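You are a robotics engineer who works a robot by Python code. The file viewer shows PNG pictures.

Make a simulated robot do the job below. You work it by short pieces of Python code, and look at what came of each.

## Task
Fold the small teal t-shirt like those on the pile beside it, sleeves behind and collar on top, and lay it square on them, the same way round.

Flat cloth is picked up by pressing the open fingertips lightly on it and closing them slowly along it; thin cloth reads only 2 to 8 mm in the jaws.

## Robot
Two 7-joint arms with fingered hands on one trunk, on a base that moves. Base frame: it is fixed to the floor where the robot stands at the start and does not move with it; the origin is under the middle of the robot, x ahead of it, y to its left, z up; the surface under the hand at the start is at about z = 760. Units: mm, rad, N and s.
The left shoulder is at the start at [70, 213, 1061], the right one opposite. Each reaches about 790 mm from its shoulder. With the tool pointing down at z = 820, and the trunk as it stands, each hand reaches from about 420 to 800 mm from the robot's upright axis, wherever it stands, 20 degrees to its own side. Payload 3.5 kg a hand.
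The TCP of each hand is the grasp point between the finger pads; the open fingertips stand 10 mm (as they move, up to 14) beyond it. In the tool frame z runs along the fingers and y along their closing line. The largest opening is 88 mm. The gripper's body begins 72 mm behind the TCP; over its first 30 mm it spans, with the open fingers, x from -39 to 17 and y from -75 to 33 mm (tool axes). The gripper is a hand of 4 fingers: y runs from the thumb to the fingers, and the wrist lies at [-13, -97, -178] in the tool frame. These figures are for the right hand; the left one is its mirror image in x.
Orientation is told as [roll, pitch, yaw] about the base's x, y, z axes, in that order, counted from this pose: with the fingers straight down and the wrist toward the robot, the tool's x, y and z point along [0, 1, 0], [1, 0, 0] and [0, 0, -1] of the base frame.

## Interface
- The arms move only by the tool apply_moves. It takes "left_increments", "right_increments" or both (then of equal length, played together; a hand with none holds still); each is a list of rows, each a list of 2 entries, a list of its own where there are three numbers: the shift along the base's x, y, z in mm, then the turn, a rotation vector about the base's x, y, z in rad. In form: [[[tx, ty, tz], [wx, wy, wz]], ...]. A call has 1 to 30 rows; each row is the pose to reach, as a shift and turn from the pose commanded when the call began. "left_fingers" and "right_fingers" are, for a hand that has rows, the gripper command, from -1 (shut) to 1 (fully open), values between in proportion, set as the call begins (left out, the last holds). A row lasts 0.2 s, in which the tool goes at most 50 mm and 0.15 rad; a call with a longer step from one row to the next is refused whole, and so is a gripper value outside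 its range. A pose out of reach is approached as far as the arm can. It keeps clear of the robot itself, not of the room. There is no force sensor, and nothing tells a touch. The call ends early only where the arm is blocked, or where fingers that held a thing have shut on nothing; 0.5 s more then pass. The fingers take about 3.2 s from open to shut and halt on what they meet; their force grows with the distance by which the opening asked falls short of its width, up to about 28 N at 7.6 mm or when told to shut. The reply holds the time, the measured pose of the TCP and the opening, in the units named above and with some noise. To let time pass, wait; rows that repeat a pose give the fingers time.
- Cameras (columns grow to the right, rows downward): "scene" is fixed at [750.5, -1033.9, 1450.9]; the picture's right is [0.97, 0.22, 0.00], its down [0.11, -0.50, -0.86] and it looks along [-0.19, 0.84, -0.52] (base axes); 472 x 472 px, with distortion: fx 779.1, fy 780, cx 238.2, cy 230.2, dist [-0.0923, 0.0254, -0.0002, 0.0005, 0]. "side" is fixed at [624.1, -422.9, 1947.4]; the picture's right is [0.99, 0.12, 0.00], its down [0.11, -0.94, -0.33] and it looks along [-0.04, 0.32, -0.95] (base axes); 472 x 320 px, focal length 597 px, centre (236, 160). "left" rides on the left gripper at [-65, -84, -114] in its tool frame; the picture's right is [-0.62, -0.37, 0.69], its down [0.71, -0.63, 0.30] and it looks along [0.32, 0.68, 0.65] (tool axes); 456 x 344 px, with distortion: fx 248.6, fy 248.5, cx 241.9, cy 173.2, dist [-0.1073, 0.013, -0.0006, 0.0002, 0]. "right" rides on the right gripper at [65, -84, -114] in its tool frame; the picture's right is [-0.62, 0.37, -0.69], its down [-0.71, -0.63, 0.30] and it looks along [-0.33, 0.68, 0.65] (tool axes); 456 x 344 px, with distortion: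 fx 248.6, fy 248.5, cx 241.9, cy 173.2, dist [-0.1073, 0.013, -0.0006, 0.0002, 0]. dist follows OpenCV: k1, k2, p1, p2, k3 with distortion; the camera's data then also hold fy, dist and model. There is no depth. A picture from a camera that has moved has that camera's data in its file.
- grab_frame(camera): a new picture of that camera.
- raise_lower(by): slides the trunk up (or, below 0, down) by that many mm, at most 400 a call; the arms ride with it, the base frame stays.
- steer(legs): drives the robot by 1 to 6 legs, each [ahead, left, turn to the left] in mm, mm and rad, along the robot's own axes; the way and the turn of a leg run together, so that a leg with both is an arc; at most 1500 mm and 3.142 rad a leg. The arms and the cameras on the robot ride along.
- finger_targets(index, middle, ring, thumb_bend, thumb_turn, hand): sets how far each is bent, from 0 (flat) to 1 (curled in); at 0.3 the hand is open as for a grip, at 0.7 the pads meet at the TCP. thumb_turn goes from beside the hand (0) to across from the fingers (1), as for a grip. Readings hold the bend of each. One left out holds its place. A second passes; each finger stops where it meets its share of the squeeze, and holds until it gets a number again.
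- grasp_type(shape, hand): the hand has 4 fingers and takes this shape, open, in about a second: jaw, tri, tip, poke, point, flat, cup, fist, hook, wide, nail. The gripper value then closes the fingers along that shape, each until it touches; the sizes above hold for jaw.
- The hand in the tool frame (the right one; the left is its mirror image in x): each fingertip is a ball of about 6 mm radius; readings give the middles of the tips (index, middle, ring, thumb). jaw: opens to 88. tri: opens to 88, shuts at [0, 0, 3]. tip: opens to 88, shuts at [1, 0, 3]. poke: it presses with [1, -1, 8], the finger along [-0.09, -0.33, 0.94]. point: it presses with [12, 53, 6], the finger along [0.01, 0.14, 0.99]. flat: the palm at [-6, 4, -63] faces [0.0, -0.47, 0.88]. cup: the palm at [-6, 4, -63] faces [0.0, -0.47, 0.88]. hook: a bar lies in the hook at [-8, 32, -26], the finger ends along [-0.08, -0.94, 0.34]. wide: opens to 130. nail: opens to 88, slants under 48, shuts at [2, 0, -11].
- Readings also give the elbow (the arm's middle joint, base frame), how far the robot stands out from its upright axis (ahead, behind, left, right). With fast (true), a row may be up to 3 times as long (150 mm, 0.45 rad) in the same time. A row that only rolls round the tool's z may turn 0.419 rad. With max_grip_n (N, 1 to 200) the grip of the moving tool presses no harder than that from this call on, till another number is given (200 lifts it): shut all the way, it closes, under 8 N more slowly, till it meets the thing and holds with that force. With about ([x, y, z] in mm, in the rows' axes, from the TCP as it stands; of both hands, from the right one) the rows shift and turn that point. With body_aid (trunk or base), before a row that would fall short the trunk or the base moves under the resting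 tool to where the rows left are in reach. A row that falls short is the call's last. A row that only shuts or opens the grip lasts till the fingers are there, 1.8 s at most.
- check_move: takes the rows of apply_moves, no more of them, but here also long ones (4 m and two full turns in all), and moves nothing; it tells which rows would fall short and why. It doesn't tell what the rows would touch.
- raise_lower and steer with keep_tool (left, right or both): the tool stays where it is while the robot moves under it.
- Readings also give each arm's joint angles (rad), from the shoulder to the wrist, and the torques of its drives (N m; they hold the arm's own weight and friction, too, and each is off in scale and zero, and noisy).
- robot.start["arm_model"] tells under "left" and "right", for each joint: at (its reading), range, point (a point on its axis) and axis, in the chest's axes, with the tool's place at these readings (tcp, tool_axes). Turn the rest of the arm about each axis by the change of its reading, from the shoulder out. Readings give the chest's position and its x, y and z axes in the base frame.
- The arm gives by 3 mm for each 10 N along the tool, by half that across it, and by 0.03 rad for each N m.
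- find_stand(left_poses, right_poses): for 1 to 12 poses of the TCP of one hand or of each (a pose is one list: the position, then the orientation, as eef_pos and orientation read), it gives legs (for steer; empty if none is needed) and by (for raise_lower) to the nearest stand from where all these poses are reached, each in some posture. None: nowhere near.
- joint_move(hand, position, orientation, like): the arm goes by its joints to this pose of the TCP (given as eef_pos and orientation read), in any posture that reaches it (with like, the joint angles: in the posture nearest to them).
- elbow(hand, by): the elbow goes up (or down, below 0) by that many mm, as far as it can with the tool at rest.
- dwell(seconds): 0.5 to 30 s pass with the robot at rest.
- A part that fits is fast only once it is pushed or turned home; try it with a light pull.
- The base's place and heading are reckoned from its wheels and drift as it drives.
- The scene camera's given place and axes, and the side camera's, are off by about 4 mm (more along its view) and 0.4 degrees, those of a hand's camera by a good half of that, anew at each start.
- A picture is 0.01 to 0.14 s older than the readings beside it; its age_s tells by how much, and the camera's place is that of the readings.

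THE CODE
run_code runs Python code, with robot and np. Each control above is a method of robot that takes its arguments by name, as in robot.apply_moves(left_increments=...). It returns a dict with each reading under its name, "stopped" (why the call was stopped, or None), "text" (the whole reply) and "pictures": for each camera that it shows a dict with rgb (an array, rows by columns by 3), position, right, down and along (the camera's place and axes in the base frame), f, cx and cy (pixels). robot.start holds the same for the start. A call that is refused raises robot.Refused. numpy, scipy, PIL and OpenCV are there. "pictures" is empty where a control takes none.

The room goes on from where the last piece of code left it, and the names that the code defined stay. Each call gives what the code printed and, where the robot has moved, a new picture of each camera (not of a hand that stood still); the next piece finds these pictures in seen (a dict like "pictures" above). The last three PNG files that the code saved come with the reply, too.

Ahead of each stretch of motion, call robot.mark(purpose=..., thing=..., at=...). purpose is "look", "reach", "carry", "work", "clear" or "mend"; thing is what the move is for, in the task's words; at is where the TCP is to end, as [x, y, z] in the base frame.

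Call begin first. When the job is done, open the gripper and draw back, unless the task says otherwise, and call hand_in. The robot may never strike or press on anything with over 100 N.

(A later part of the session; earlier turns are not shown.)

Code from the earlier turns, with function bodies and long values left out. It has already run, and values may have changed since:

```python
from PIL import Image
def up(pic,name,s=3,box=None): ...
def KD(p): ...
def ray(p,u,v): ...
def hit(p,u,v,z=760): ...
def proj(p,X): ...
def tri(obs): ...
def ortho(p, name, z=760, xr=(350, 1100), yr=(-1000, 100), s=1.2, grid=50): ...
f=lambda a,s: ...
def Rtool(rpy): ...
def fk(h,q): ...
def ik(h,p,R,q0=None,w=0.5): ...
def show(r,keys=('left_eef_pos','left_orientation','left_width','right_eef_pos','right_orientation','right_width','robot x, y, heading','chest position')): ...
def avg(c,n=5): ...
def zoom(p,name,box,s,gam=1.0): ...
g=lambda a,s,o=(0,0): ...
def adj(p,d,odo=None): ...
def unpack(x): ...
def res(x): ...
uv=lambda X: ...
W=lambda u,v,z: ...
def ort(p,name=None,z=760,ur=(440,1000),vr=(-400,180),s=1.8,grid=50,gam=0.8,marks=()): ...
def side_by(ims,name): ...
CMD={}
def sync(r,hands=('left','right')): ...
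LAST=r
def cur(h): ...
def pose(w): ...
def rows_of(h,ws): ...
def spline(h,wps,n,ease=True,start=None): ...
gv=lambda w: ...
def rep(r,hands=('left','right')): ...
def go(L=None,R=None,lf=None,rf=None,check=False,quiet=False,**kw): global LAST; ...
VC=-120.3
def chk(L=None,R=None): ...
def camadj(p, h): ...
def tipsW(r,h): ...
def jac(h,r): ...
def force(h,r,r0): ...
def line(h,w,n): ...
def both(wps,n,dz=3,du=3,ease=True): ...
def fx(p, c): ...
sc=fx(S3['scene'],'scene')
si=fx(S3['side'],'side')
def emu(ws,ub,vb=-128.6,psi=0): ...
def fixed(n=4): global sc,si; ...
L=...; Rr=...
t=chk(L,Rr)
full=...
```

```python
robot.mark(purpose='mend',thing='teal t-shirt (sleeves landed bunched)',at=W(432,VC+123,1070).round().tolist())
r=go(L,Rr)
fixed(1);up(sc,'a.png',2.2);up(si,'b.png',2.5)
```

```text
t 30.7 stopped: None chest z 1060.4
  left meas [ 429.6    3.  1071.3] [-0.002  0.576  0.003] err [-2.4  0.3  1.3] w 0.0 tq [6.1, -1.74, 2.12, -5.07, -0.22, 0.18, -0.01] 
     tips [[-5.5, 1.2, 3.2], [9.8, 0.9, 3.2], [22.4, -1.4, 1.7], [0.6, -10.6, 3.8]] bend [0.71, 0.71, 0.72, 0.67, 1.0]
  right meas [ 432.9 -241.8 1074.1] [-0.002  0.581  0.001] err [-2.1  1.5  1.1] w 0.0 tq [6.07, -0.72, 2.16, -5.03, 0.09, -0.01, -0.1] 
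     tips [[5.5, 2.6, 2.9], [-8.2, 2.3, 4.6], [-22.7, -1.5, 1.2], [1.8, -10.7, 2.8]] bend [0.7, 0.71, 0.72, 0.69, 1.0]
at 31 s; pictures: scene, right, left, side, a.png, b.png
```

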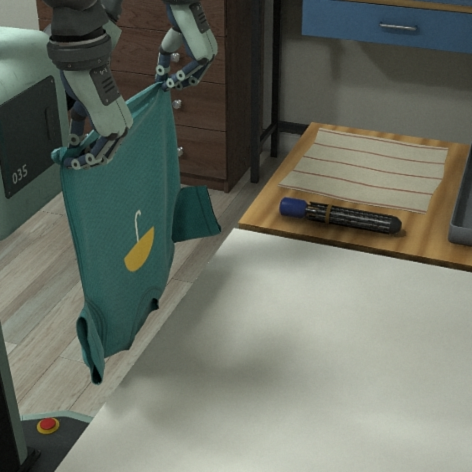

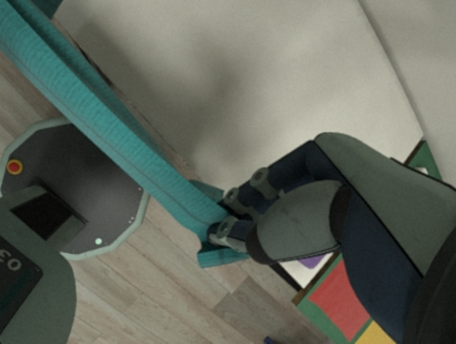

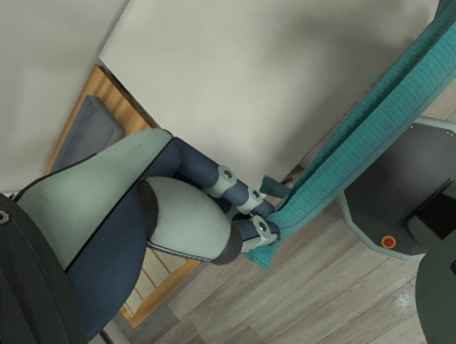

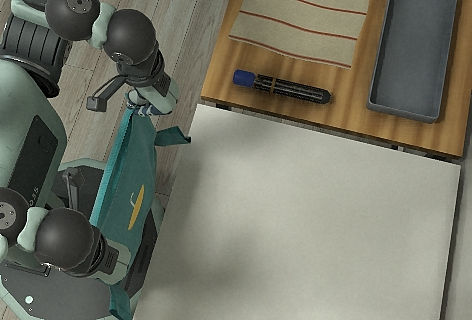

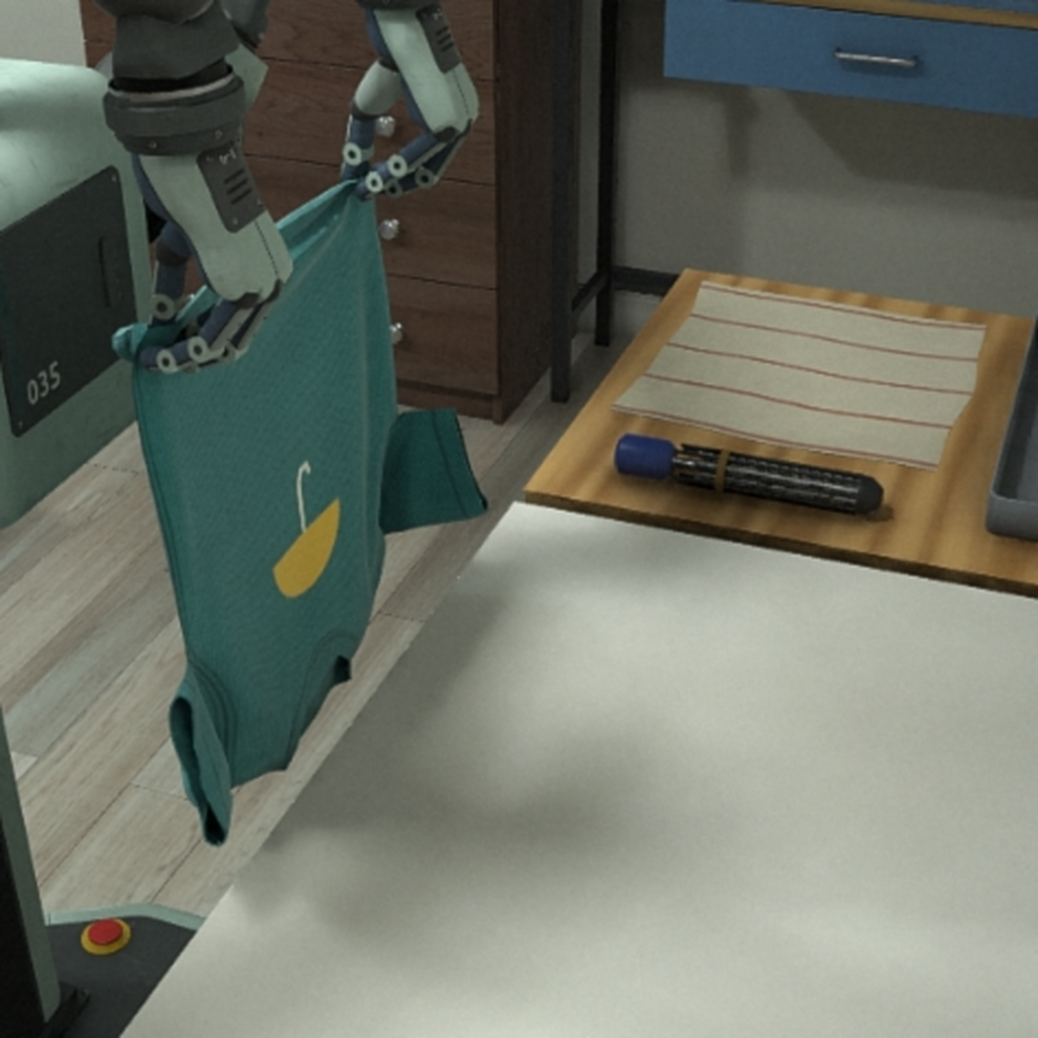

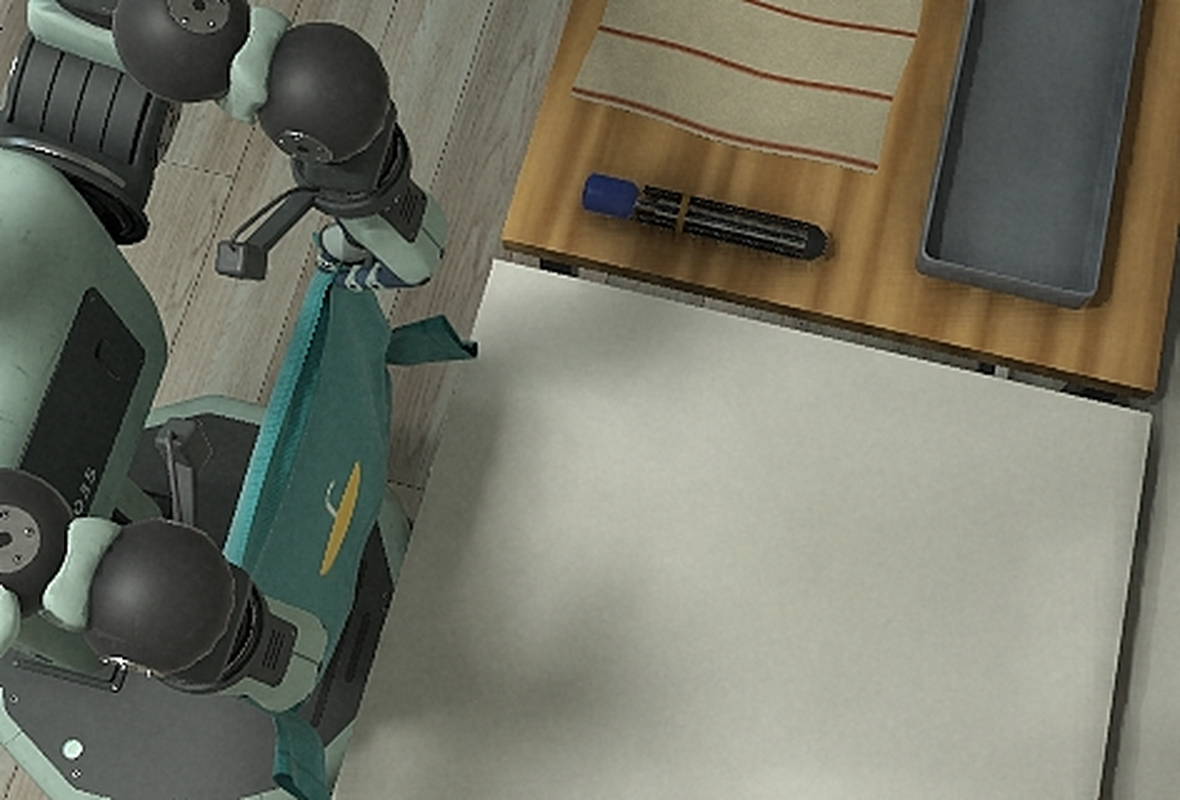

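```python
import time
time.sleep(2.5)
fixed(1);hl=avg('left',1);hr=avg('right',1)
side_by([zoom(sc,None,(40,150,260,400),3.5,0.7),zoom(si,None,(80,95,220,320),3.8,0.7)],'a.png')
side_by([zoom(hl,None,(220,100,380,280),4,0.7),zoom(hr,None,(100,100,280,280),4,0.7)],'b.png')
```

```text
at 33 s; pictures: a.png, b.png
```

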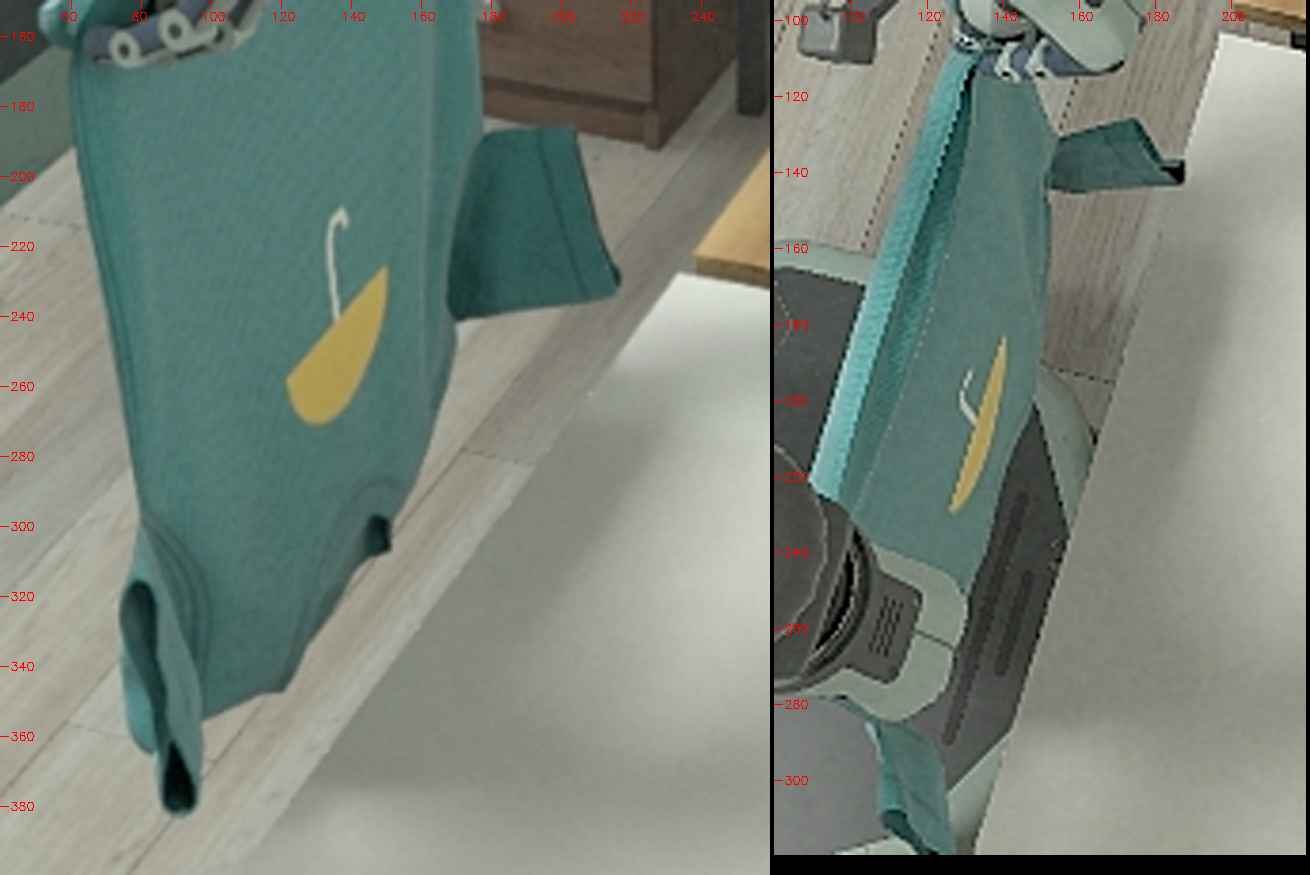

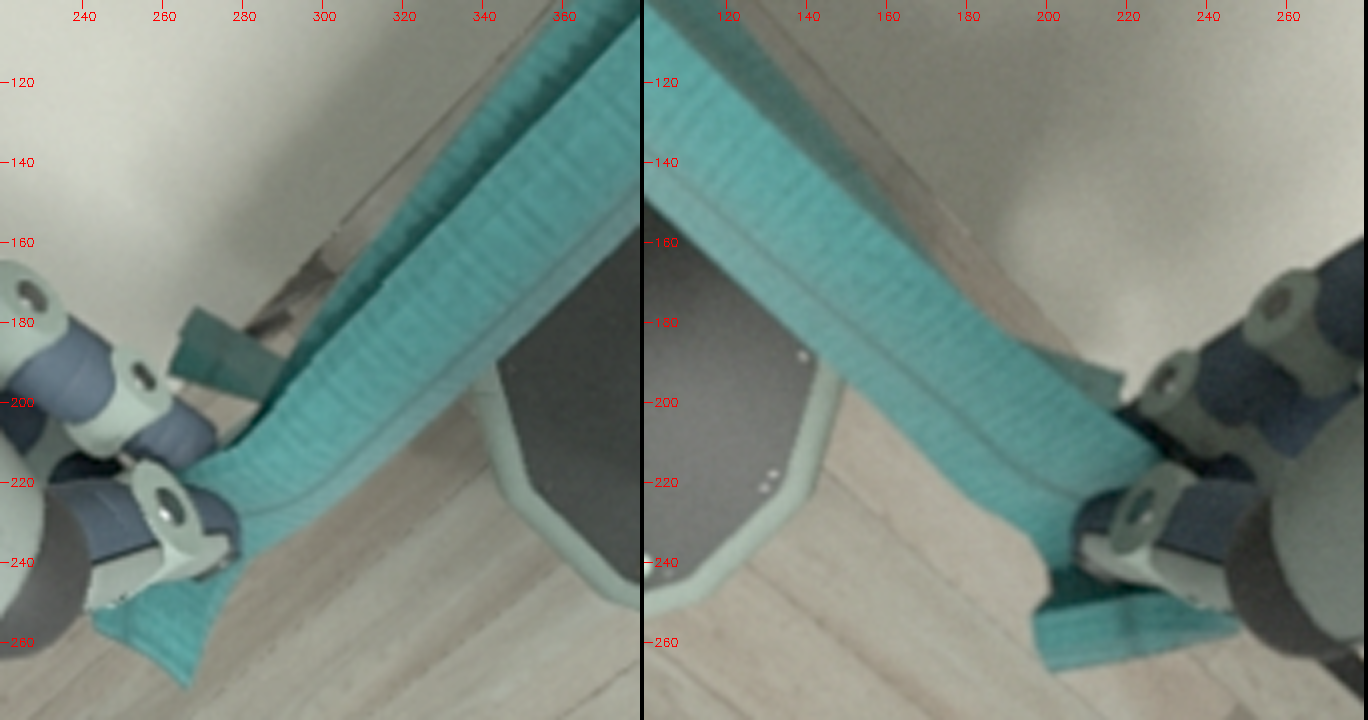

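```python
for a,b in (((215.5,229),(187,139)),((203,186),(174.5,126)),((89.5,382),(125,322)),((150,307),(148,200))):
    X_,e=tri([(sc,*a),(si,*b)]);print(uv(X_).round(),e)
for u0 in (415,400):
  for pt in (0.6,0.75):
    full=[[u0,123,1040,pt],[u0,123,980,pt],[u0+25,123,935,pt],[480,123,890,pt-.1],[540,123,850,0.45],[600,123,820,0.35],[700,123,810,0.3]]
    print(u0,pt,chk(*both(full,24))[:300])
```

```text
[475.  58. 816.] [array([ 0.5, -0. ]), array([-0.4,  0. ])]
[459.  51. 893.] [array([ 0.4, -0. ]), array([-0.4,  0. ])]
[ 459. -316.  804.] [array([1.7, 0. ]), array([-1.1,  0.2])]
[417. -66. 734.] [array([1.8, 0. ]), array([-1.4,  0.2])]
415 0.6 every row is in reach
415 0.75 every row is in reach
400 0.6 every row is in reach
400 0.75 every row is in reach
at 33 s; pictures: scene, side
```

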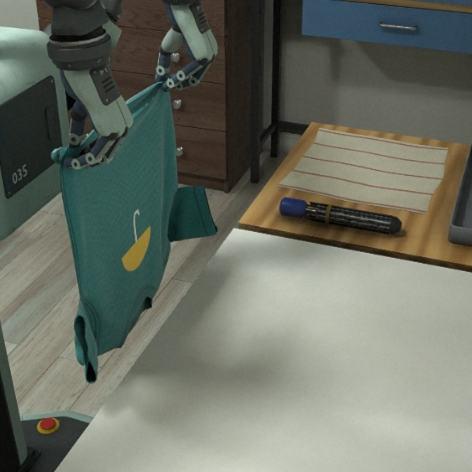

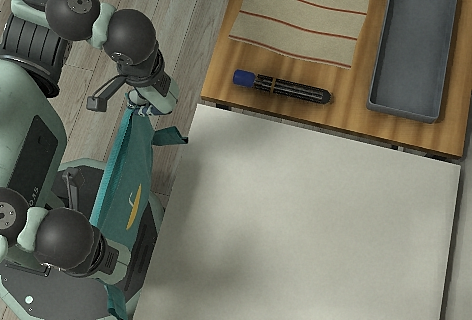

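```python
def both2(wps,n,dz=3,du=3,ease=True):
    # w = u, half spread, z, pitch, lateral shift
    L=spline('left',[[w[0],VC+w[4]+w[1],w[2],0,w[3],0] for w in wps],n,ease)
    R=spline('right',[[w[0]+du,VC+w[4]-w[1],w[2]+dz,0,w[3],0] for w in wps],n,ease)
    return L,R
L,Rr=both2([[412,124,1035,0.62,8],[412,124,985,0.62,18],[430,124,968,0.6,18],[480,124,962,0.55,6],[545,124,948,0.45,0]],18)
t=chk(L,Rr);print(t)
if 'every row' in t:
    r=go(L,Rr)
    fixed(2)
    side_by([zoom(sc,None,(60,190,300,450),3,0.7),zoom(si,None,(110,95,240,320),3.8,0.7)],'a.png')
```

```text
every row is in reach
t 37.4 stopped: None chest z 1060.0
  left meas [542.8   4.7 948.6] [-0.002  0.45   0.003] err [-2.2  1.   0.6] w 0.0 tq [10.61, -0.17, 3.44, -3.47, -0.03, 0.32, 0.01] 
     tips [[-5.5, 1.2, 3.2], [9.8, 0.9, 3.2], [22.4, -1.4, 1.7], [0.6, -10.6, 3.8]] bend [0.71, 0.71, 0.72, 0.67, 1.0]
  right meas [ 546.3 -243.3  952. ] [0.004 0.45  0.005] err [-1.7  1.   1. ] w 0.0 tq [10.46, -0.18, 3.6, -3.45, 0.15, 0.18, -0.02] 
     tips [[5.5, 2.6, 2.9], [-8.2, 2.3, 4.6], [-22.7, -1.5, 1.2], [1.8, -10.7, 2.8]] bend [0.7, 0.71, 0.72, 0.69, 1.0]
at 37 s; pictures: scene, right, left, side, a.png
```

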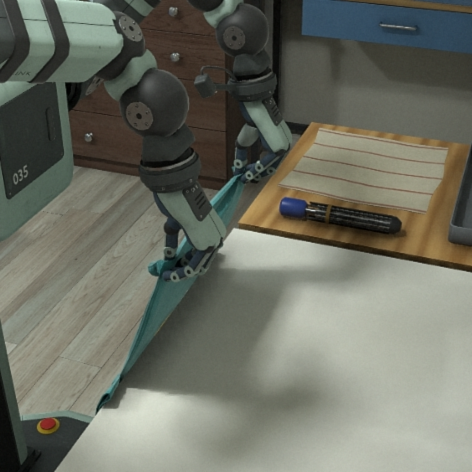

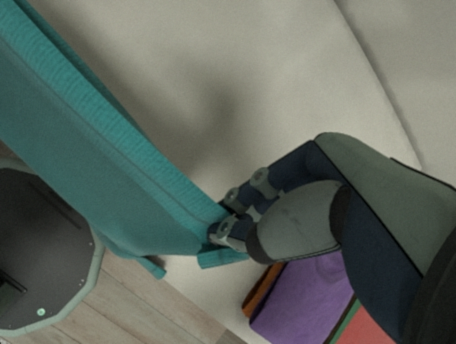

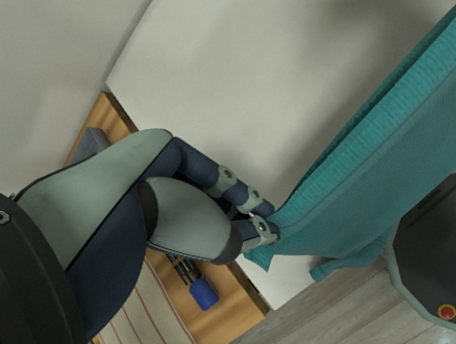

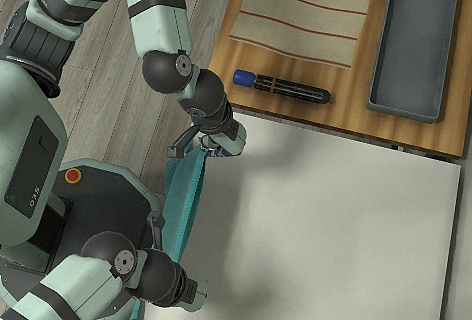

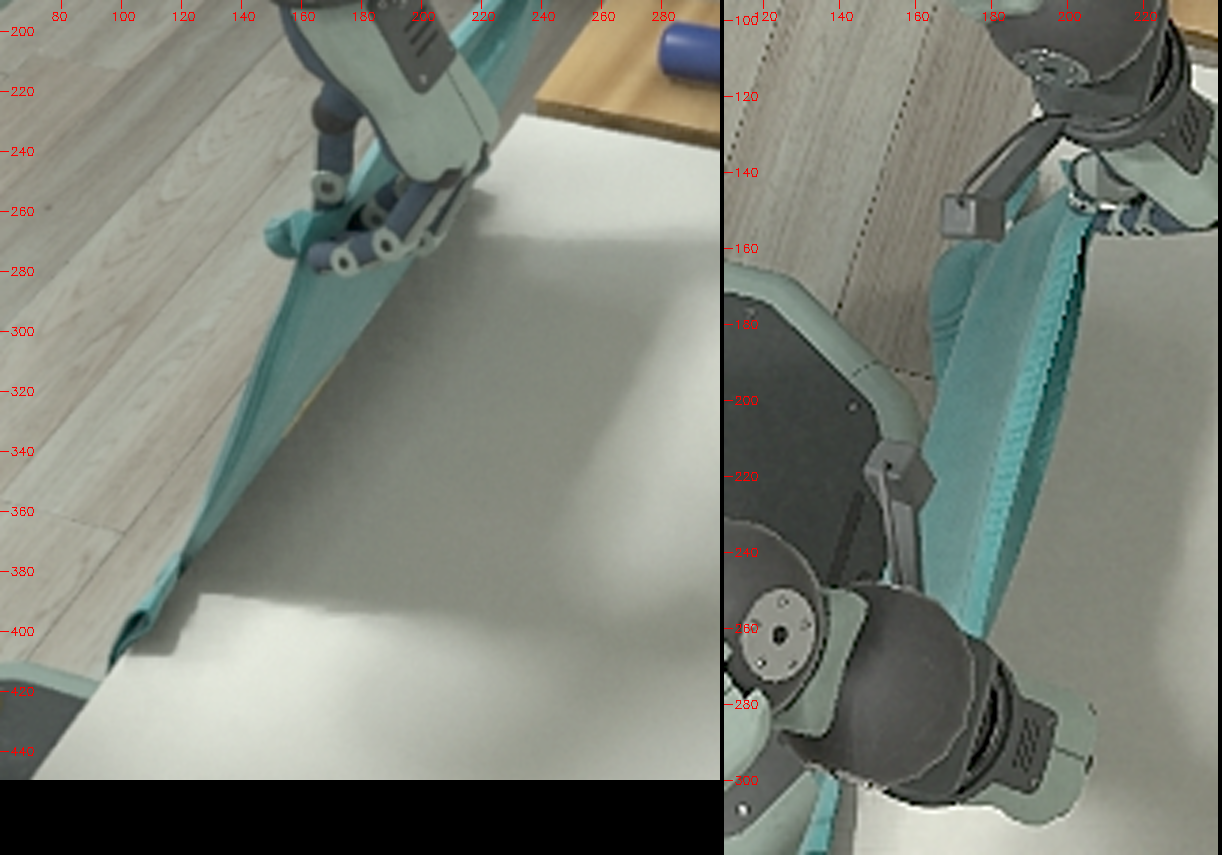

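```python
robot.mark(purpose='work',thing='teal t-shirt (lay it face down)',at=W(850,VC+124,785).round().tolist())
L,Rr=both2([[600,124,915,0.42,0],[648,124,860,0.4,0],[680,124,825,0.4,0],[720,124,812,0.4,0]],14)
t=chk(L,Rr);print(t)
if 'every row' in t:
    r=go(L,Rr)
    fixed(2)
    side_by([zoom(sc,None,(80,220,380,472),2.6,0.7),zoom(si,None,(130,110,300,320),3.4,0.7)],'a.png')
```

```text
every row is in reach
t 40.9 stopped: None chest z 1060.7
  left meas [718.    4.6 812.8] [0.    0.397 0.001] err [-2.   0.9  0.8] w 0.0 tq [16.53, 1.48, 3.11, -3.97, -0.29, 0.39, -0.01] 
     tips [[-5.5, 1.2, 3.2], [9.8, 0.9, 3.2], [22.4, -1.4, 1.7], [0.6, -10.6, 3.8]] bend [0.71, 0.71, 0.72, 0.68, 1.0]
  right meas [ 721.4 -243.   816.2] [-0.002  0.394  0.003] err [-1.6  1.3  1.2] w 0.0 tq [15.11, 0.06, 3.2, -3.75, -0.07, 0.24, -0.04] 
     tips [[5.5, 2.6, 2.9], [-8.2, 2.3, 4.6], [-22.7, -1.5, 1.2], [1.8, -10.7, 2.8]] bend [0.7, 0.71, 0.72, 0.69, 1.0]
at 41 s; pictures: scene, right, left, side, a.png
```

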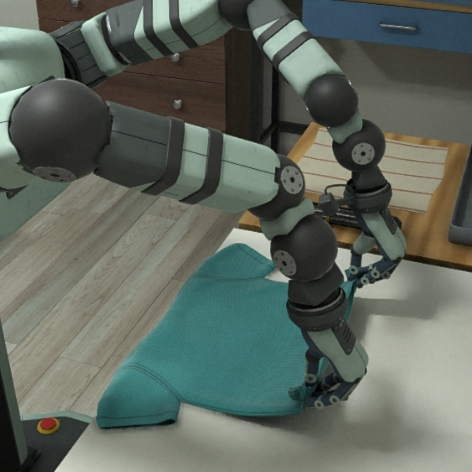

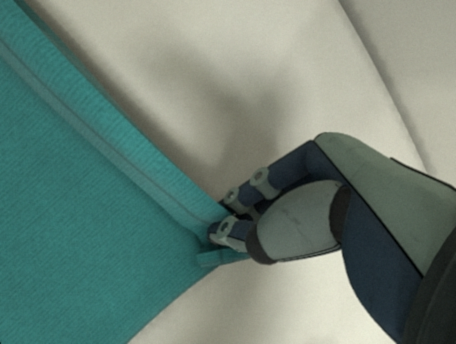

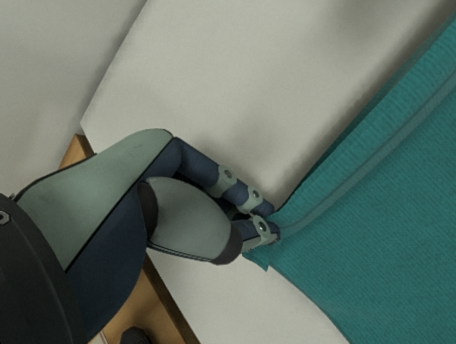

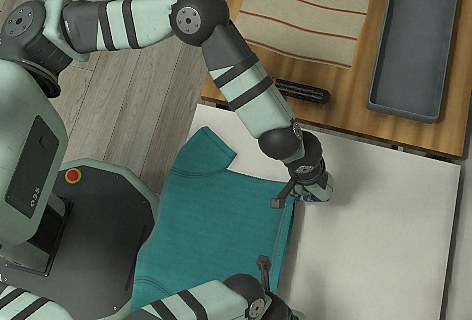

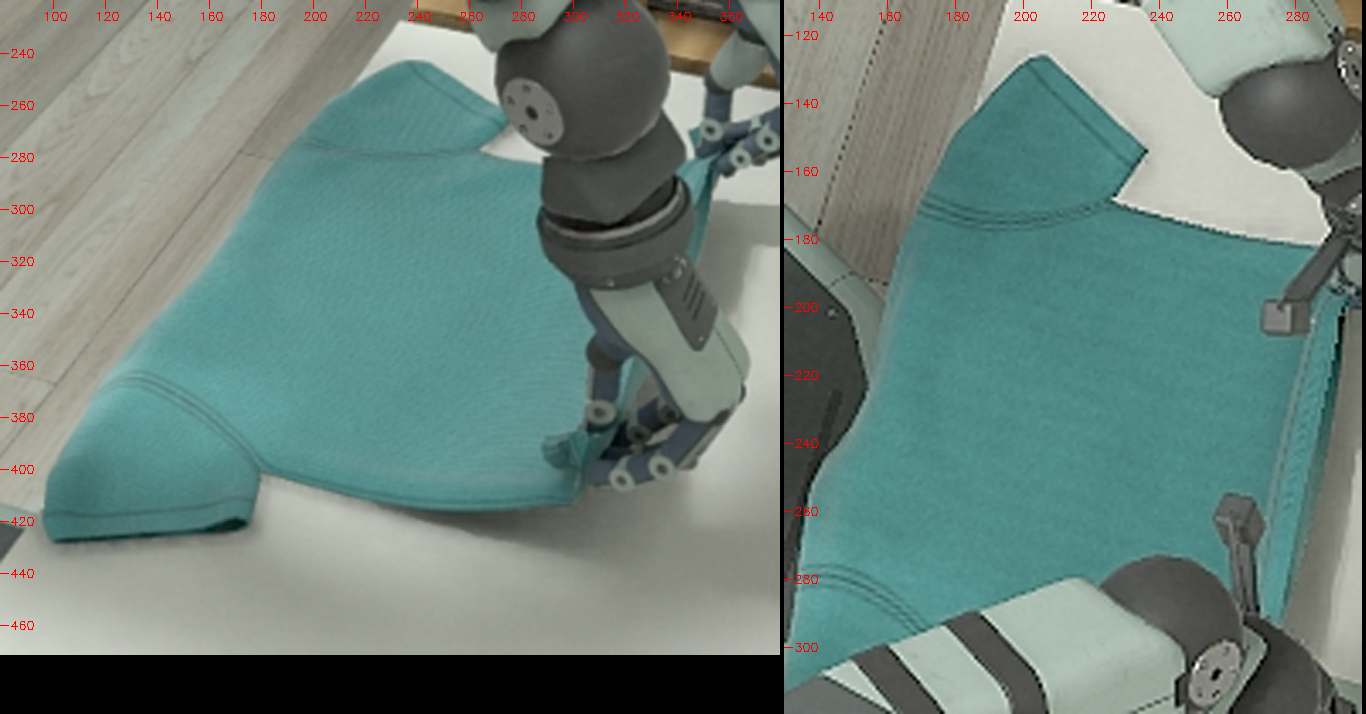

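```python
off={h:CMD[h][0]-np.array(LAST[h+'_eef_pos']) for h in CMD}
r=robot.steer(legs=[[110,0,0]]);LAST=r;show(r)
sync(r)
rep(r)
fixed(3)
side_by([ort(si,z=762,ur=(440,940),vr=(-300,160),s=1.45),ort(sc,z=762,ur=(440,940),vr=(-400,60),s=1.45)],'a.png')
hl=avg('left',2);hr=avg('right',2)
side_by([zoom(hl,None,(180,100,400,320),3,0.7),zoom(hr,None,(80,100,300,320),3,0.7)],'b.png')
zoom(sc,'c.png',(330,250,472,460),5,0.7)
```

```text
t 42.5 stopped None
  left_eef_pos [824.2, -105.1, 811.7]
  left_orientation [0.0, 0.398, -0.131]
  left_width 0.0
  right_eef_pos [795.0, -350.6, 815.3]
  right_orientation [-0.002, 0.396, -0.131]
  right_width 0.0
  robot x, y, heading [243.3, -158.4, -0.132]
  chest position [253.9, -160.1, 1060.6]
t 42.5 stopped: None chest z 1060.6
  left meas [830.9   4.3 811.7] [0.    0.398 0.001] err [0. 0. 0.] w 0.0 tq [16.84, 1.25, 3.33, -3.39, -0.13, 0.31, 0.06] 
     tips [[-5.5, 1.2, 3.2], [9.8, 0.9, 3.2], [22.4, -1.4, 1.7], [0.6, -10.6, 3.8]] bend [0.71, 0.71, 0.72, 0.68, 1.0]
  right meas [ 834.2 -242.9  815.3] [-0.002  0.396  0.001] err [0. 0. 0.] w 0.0 tq [15.9, 0.85, 3.49, -3.09, 0.07, 0.21, -0.01] 
     tips [[5.5, 2.6, 2.9], [-8.2, 2.3, 4.6], [-22.7, -1.5, 1.2], [1.8, -10.7, 2.8]] bend [0.7, 0.71, 0.72, 0.69, 1.0]
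at 43 s; pictures: scene, right, left, side, a.png, b.png, c.png
```

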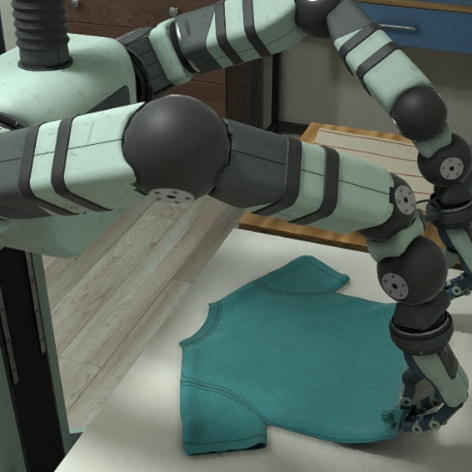

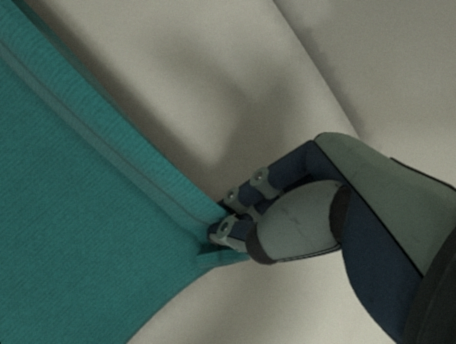

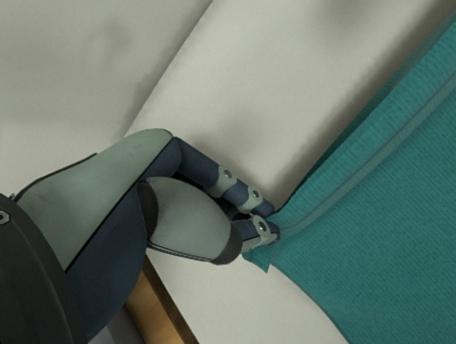

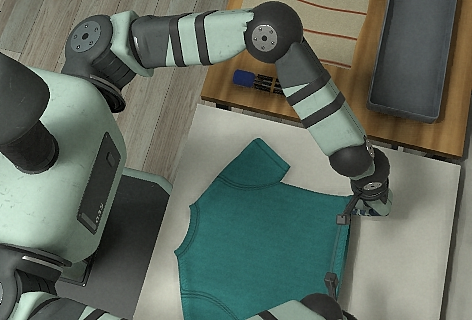

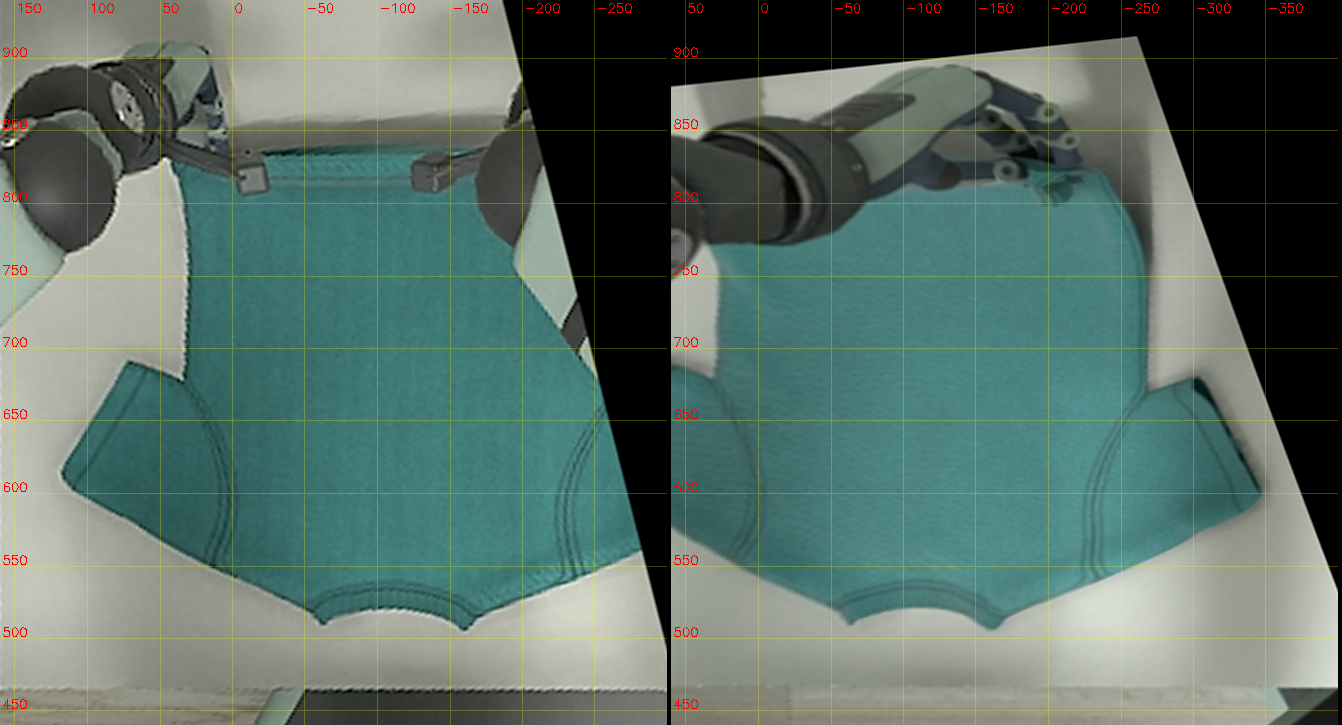

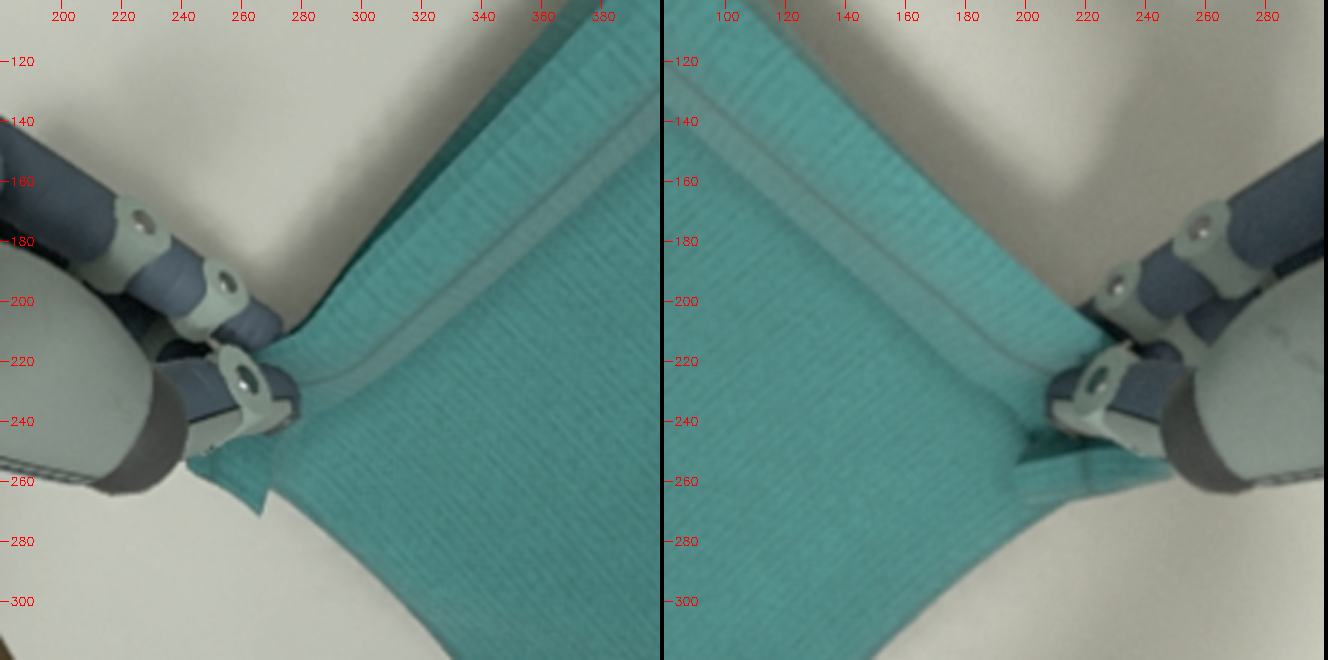

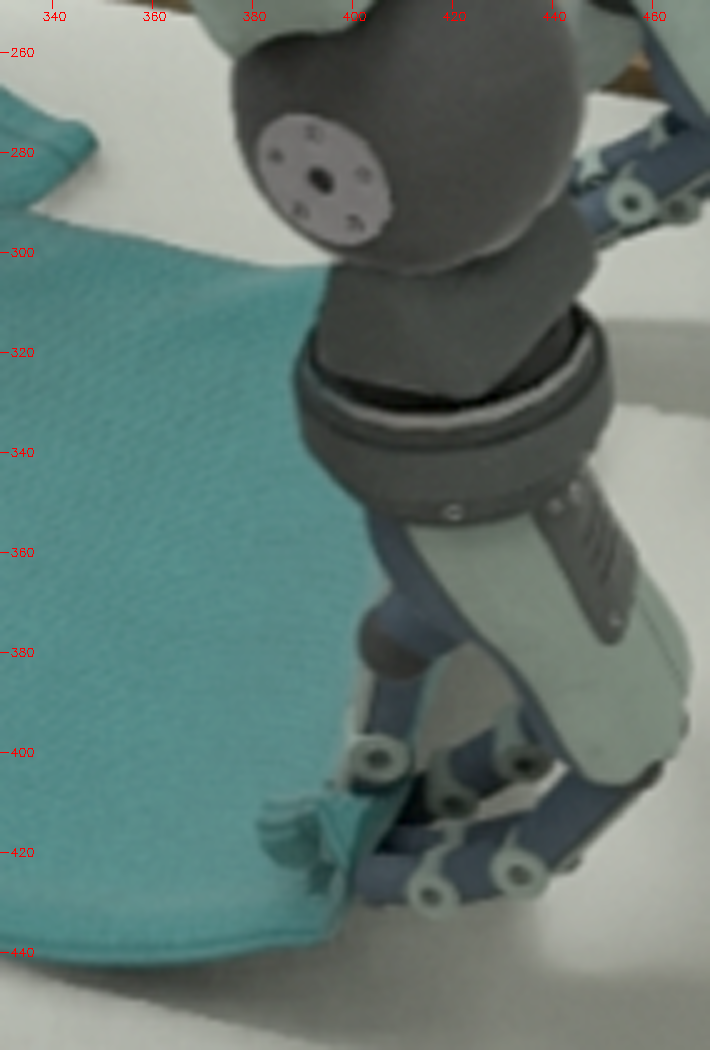

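```python
r=go(spline('left',[[843,2,787,0,0.45,0]],4),spline('right',[[839,-246,790,0,0.45,0]],4),quiet=True)
robot.mark(purpose='clear',thing='teal t-shirt',at=W(880,2,850).round().tolist())
def openpath(h,u,v,z):
    a=cur(h);return [a,a+[3,0,0,0,0,0],a+[8,0,0,0,0,0],a+[16,0,1,0,-.02,0],a+[28,0,3,0,-.06,0],a+[42,0,6,0,-.12,0],a+[54,0,14,0,-.2,0],a+[60,0,32,0,-.28,0],a+[60,0,55,0,-.36,0],a+[55,0,75,0,-.42,0]]
L=openpath('left',0,0,0);Rr=openpath('right',0,0,0)
t=chk(L,Rr);print(t)
if 'every row' in t:
    r=go(L,Rr,gv(50),gv(50))
    fixed(3);hl=camadj(avg('left',2),'left');hr=camadj(avg('right',2),'right')
    side_by([ort(si,z=762,ur=(470,970),vr=(-300,160),s=1.45),ort(sc,z=762,ur=(470,970),vr=(-400,60),s=1.45)],'a.png')
    side_by([zoom(hl,None,(0,0,456,344),1.5,0.7),zoom(hr,None,(0,0,456,344),1.5,0.7)],'b.png')
```

```text
every row is in reach
t 47.9 stopped: None chest z 1060.7
  left meas [896.6   1.8 863.8] [ 0.002  0.026 -0.002] err [-1.4 -0.2  1.8] w 49.3 tq [15.97, 0.18, 3.02, -4.35, -0.48, 0.37, -0.02] 
     tips [[-5.0, 30.9, 3.4], [8.6, 30.6, 3.0], [24.3, 30.9, -0.1], [0.1, -31.9, 1.6]] bend [0.47, 0.47, 0.47, 0.48, 1.0]
  right meas [ 892.1 -245.8  866.4] [0.001 0.028 0.001] err [-1.9  0.2  1.4] w 50.1 tq [14.81, -0.21, 3.3, -4.12, -0.29, 0.28, -0.07] 
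     tips [[5.0, 30.9, 2.2], [-7.9, 30.9, 3.0], [-23.0, 30.6, 0.0], [0.9, -32.4, 1.6]] bend [0.47, 0.47, 0.47, 0.47, 1.0]
at 48 s; pictures: scene, right, left, side, a.png, b.png
```

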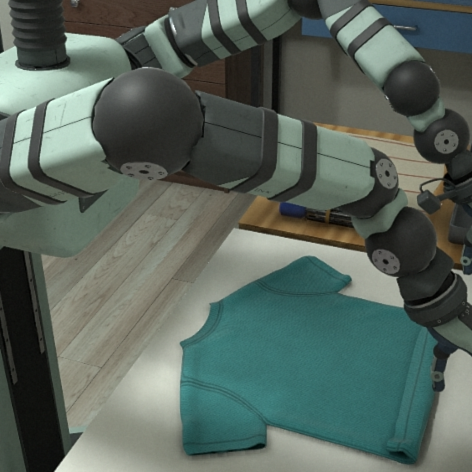

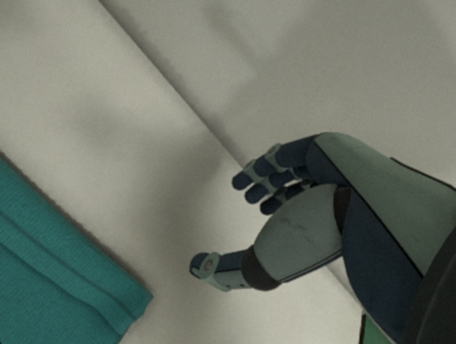

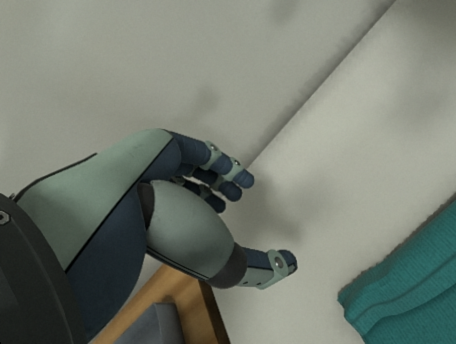

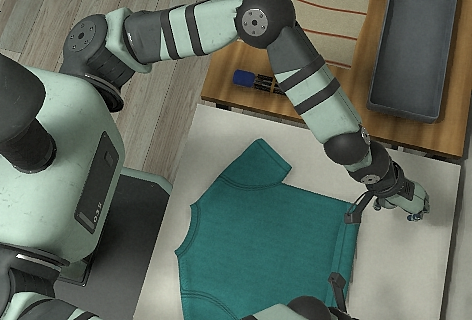

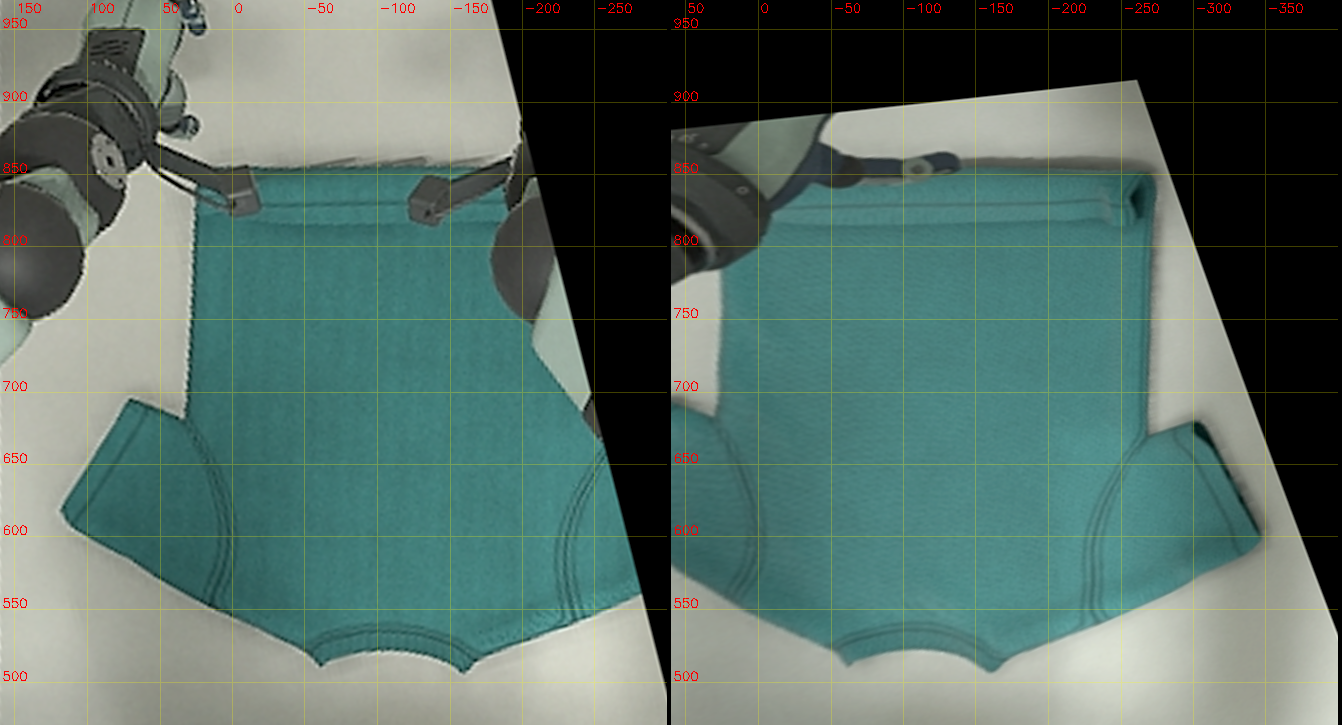

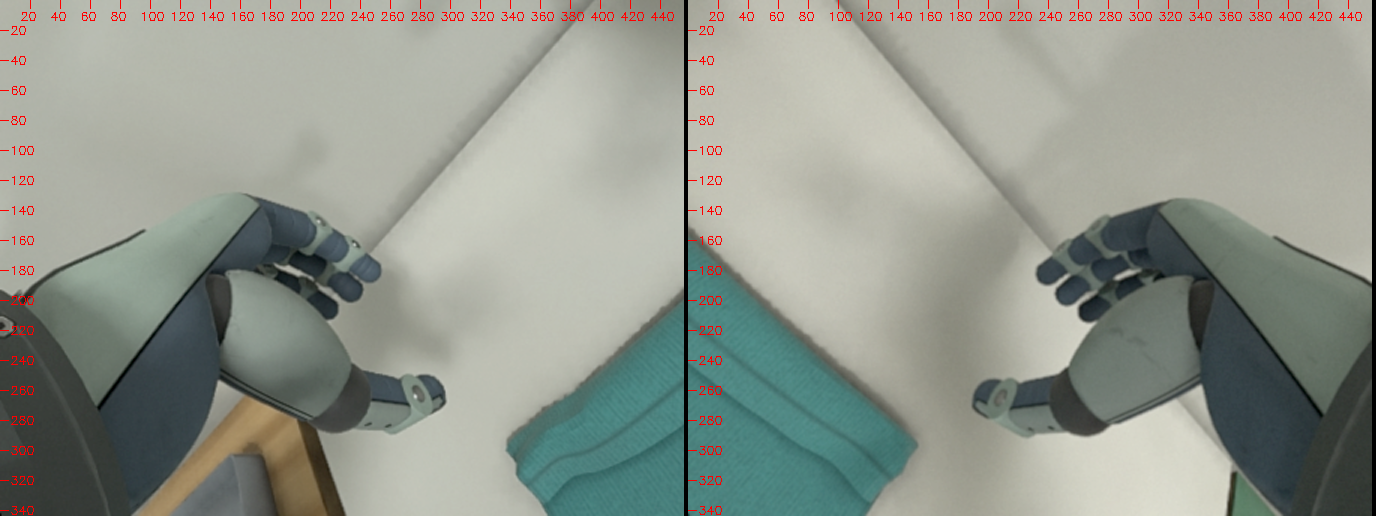

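```python
fixed(8);hl=camadj(avg('left',6),'left');hr=camadj(avg('right',6),'right')
zoom(sc,'a.png',(350,300,460,472),7,0.6)
side_by([zoom(hl,None,(320,190,456,344),5,0.7),zoom(hr,None,(0,170,170,344),4.2,0.7)],'b.png')
side_by([ort(hl,z=768,ur=(780,880),vr=(-100,60),s=4,grid=20),ort(hr,z=768,ur=(780,880),vr=(-300,-140),s=4,grid=20)],'c.png')
im=np.array(Image.open('c.png'));im2=np.hstack([ort(si,z=768,ur=(780,880),vr=(-100,60),s=4,grid=20),np.zeros((400,4,3),np.uint8),ort(sc,z=768,ur=(780,880),vr=(-300,-140),s=4,grid=20),np.zeros((400,4,3),np.uint8)])
Image.fromarray(np.vstack([im,im2])).save('c.png')
```

```text
at 48 s; pictures: a.png, b.png, c.png
```

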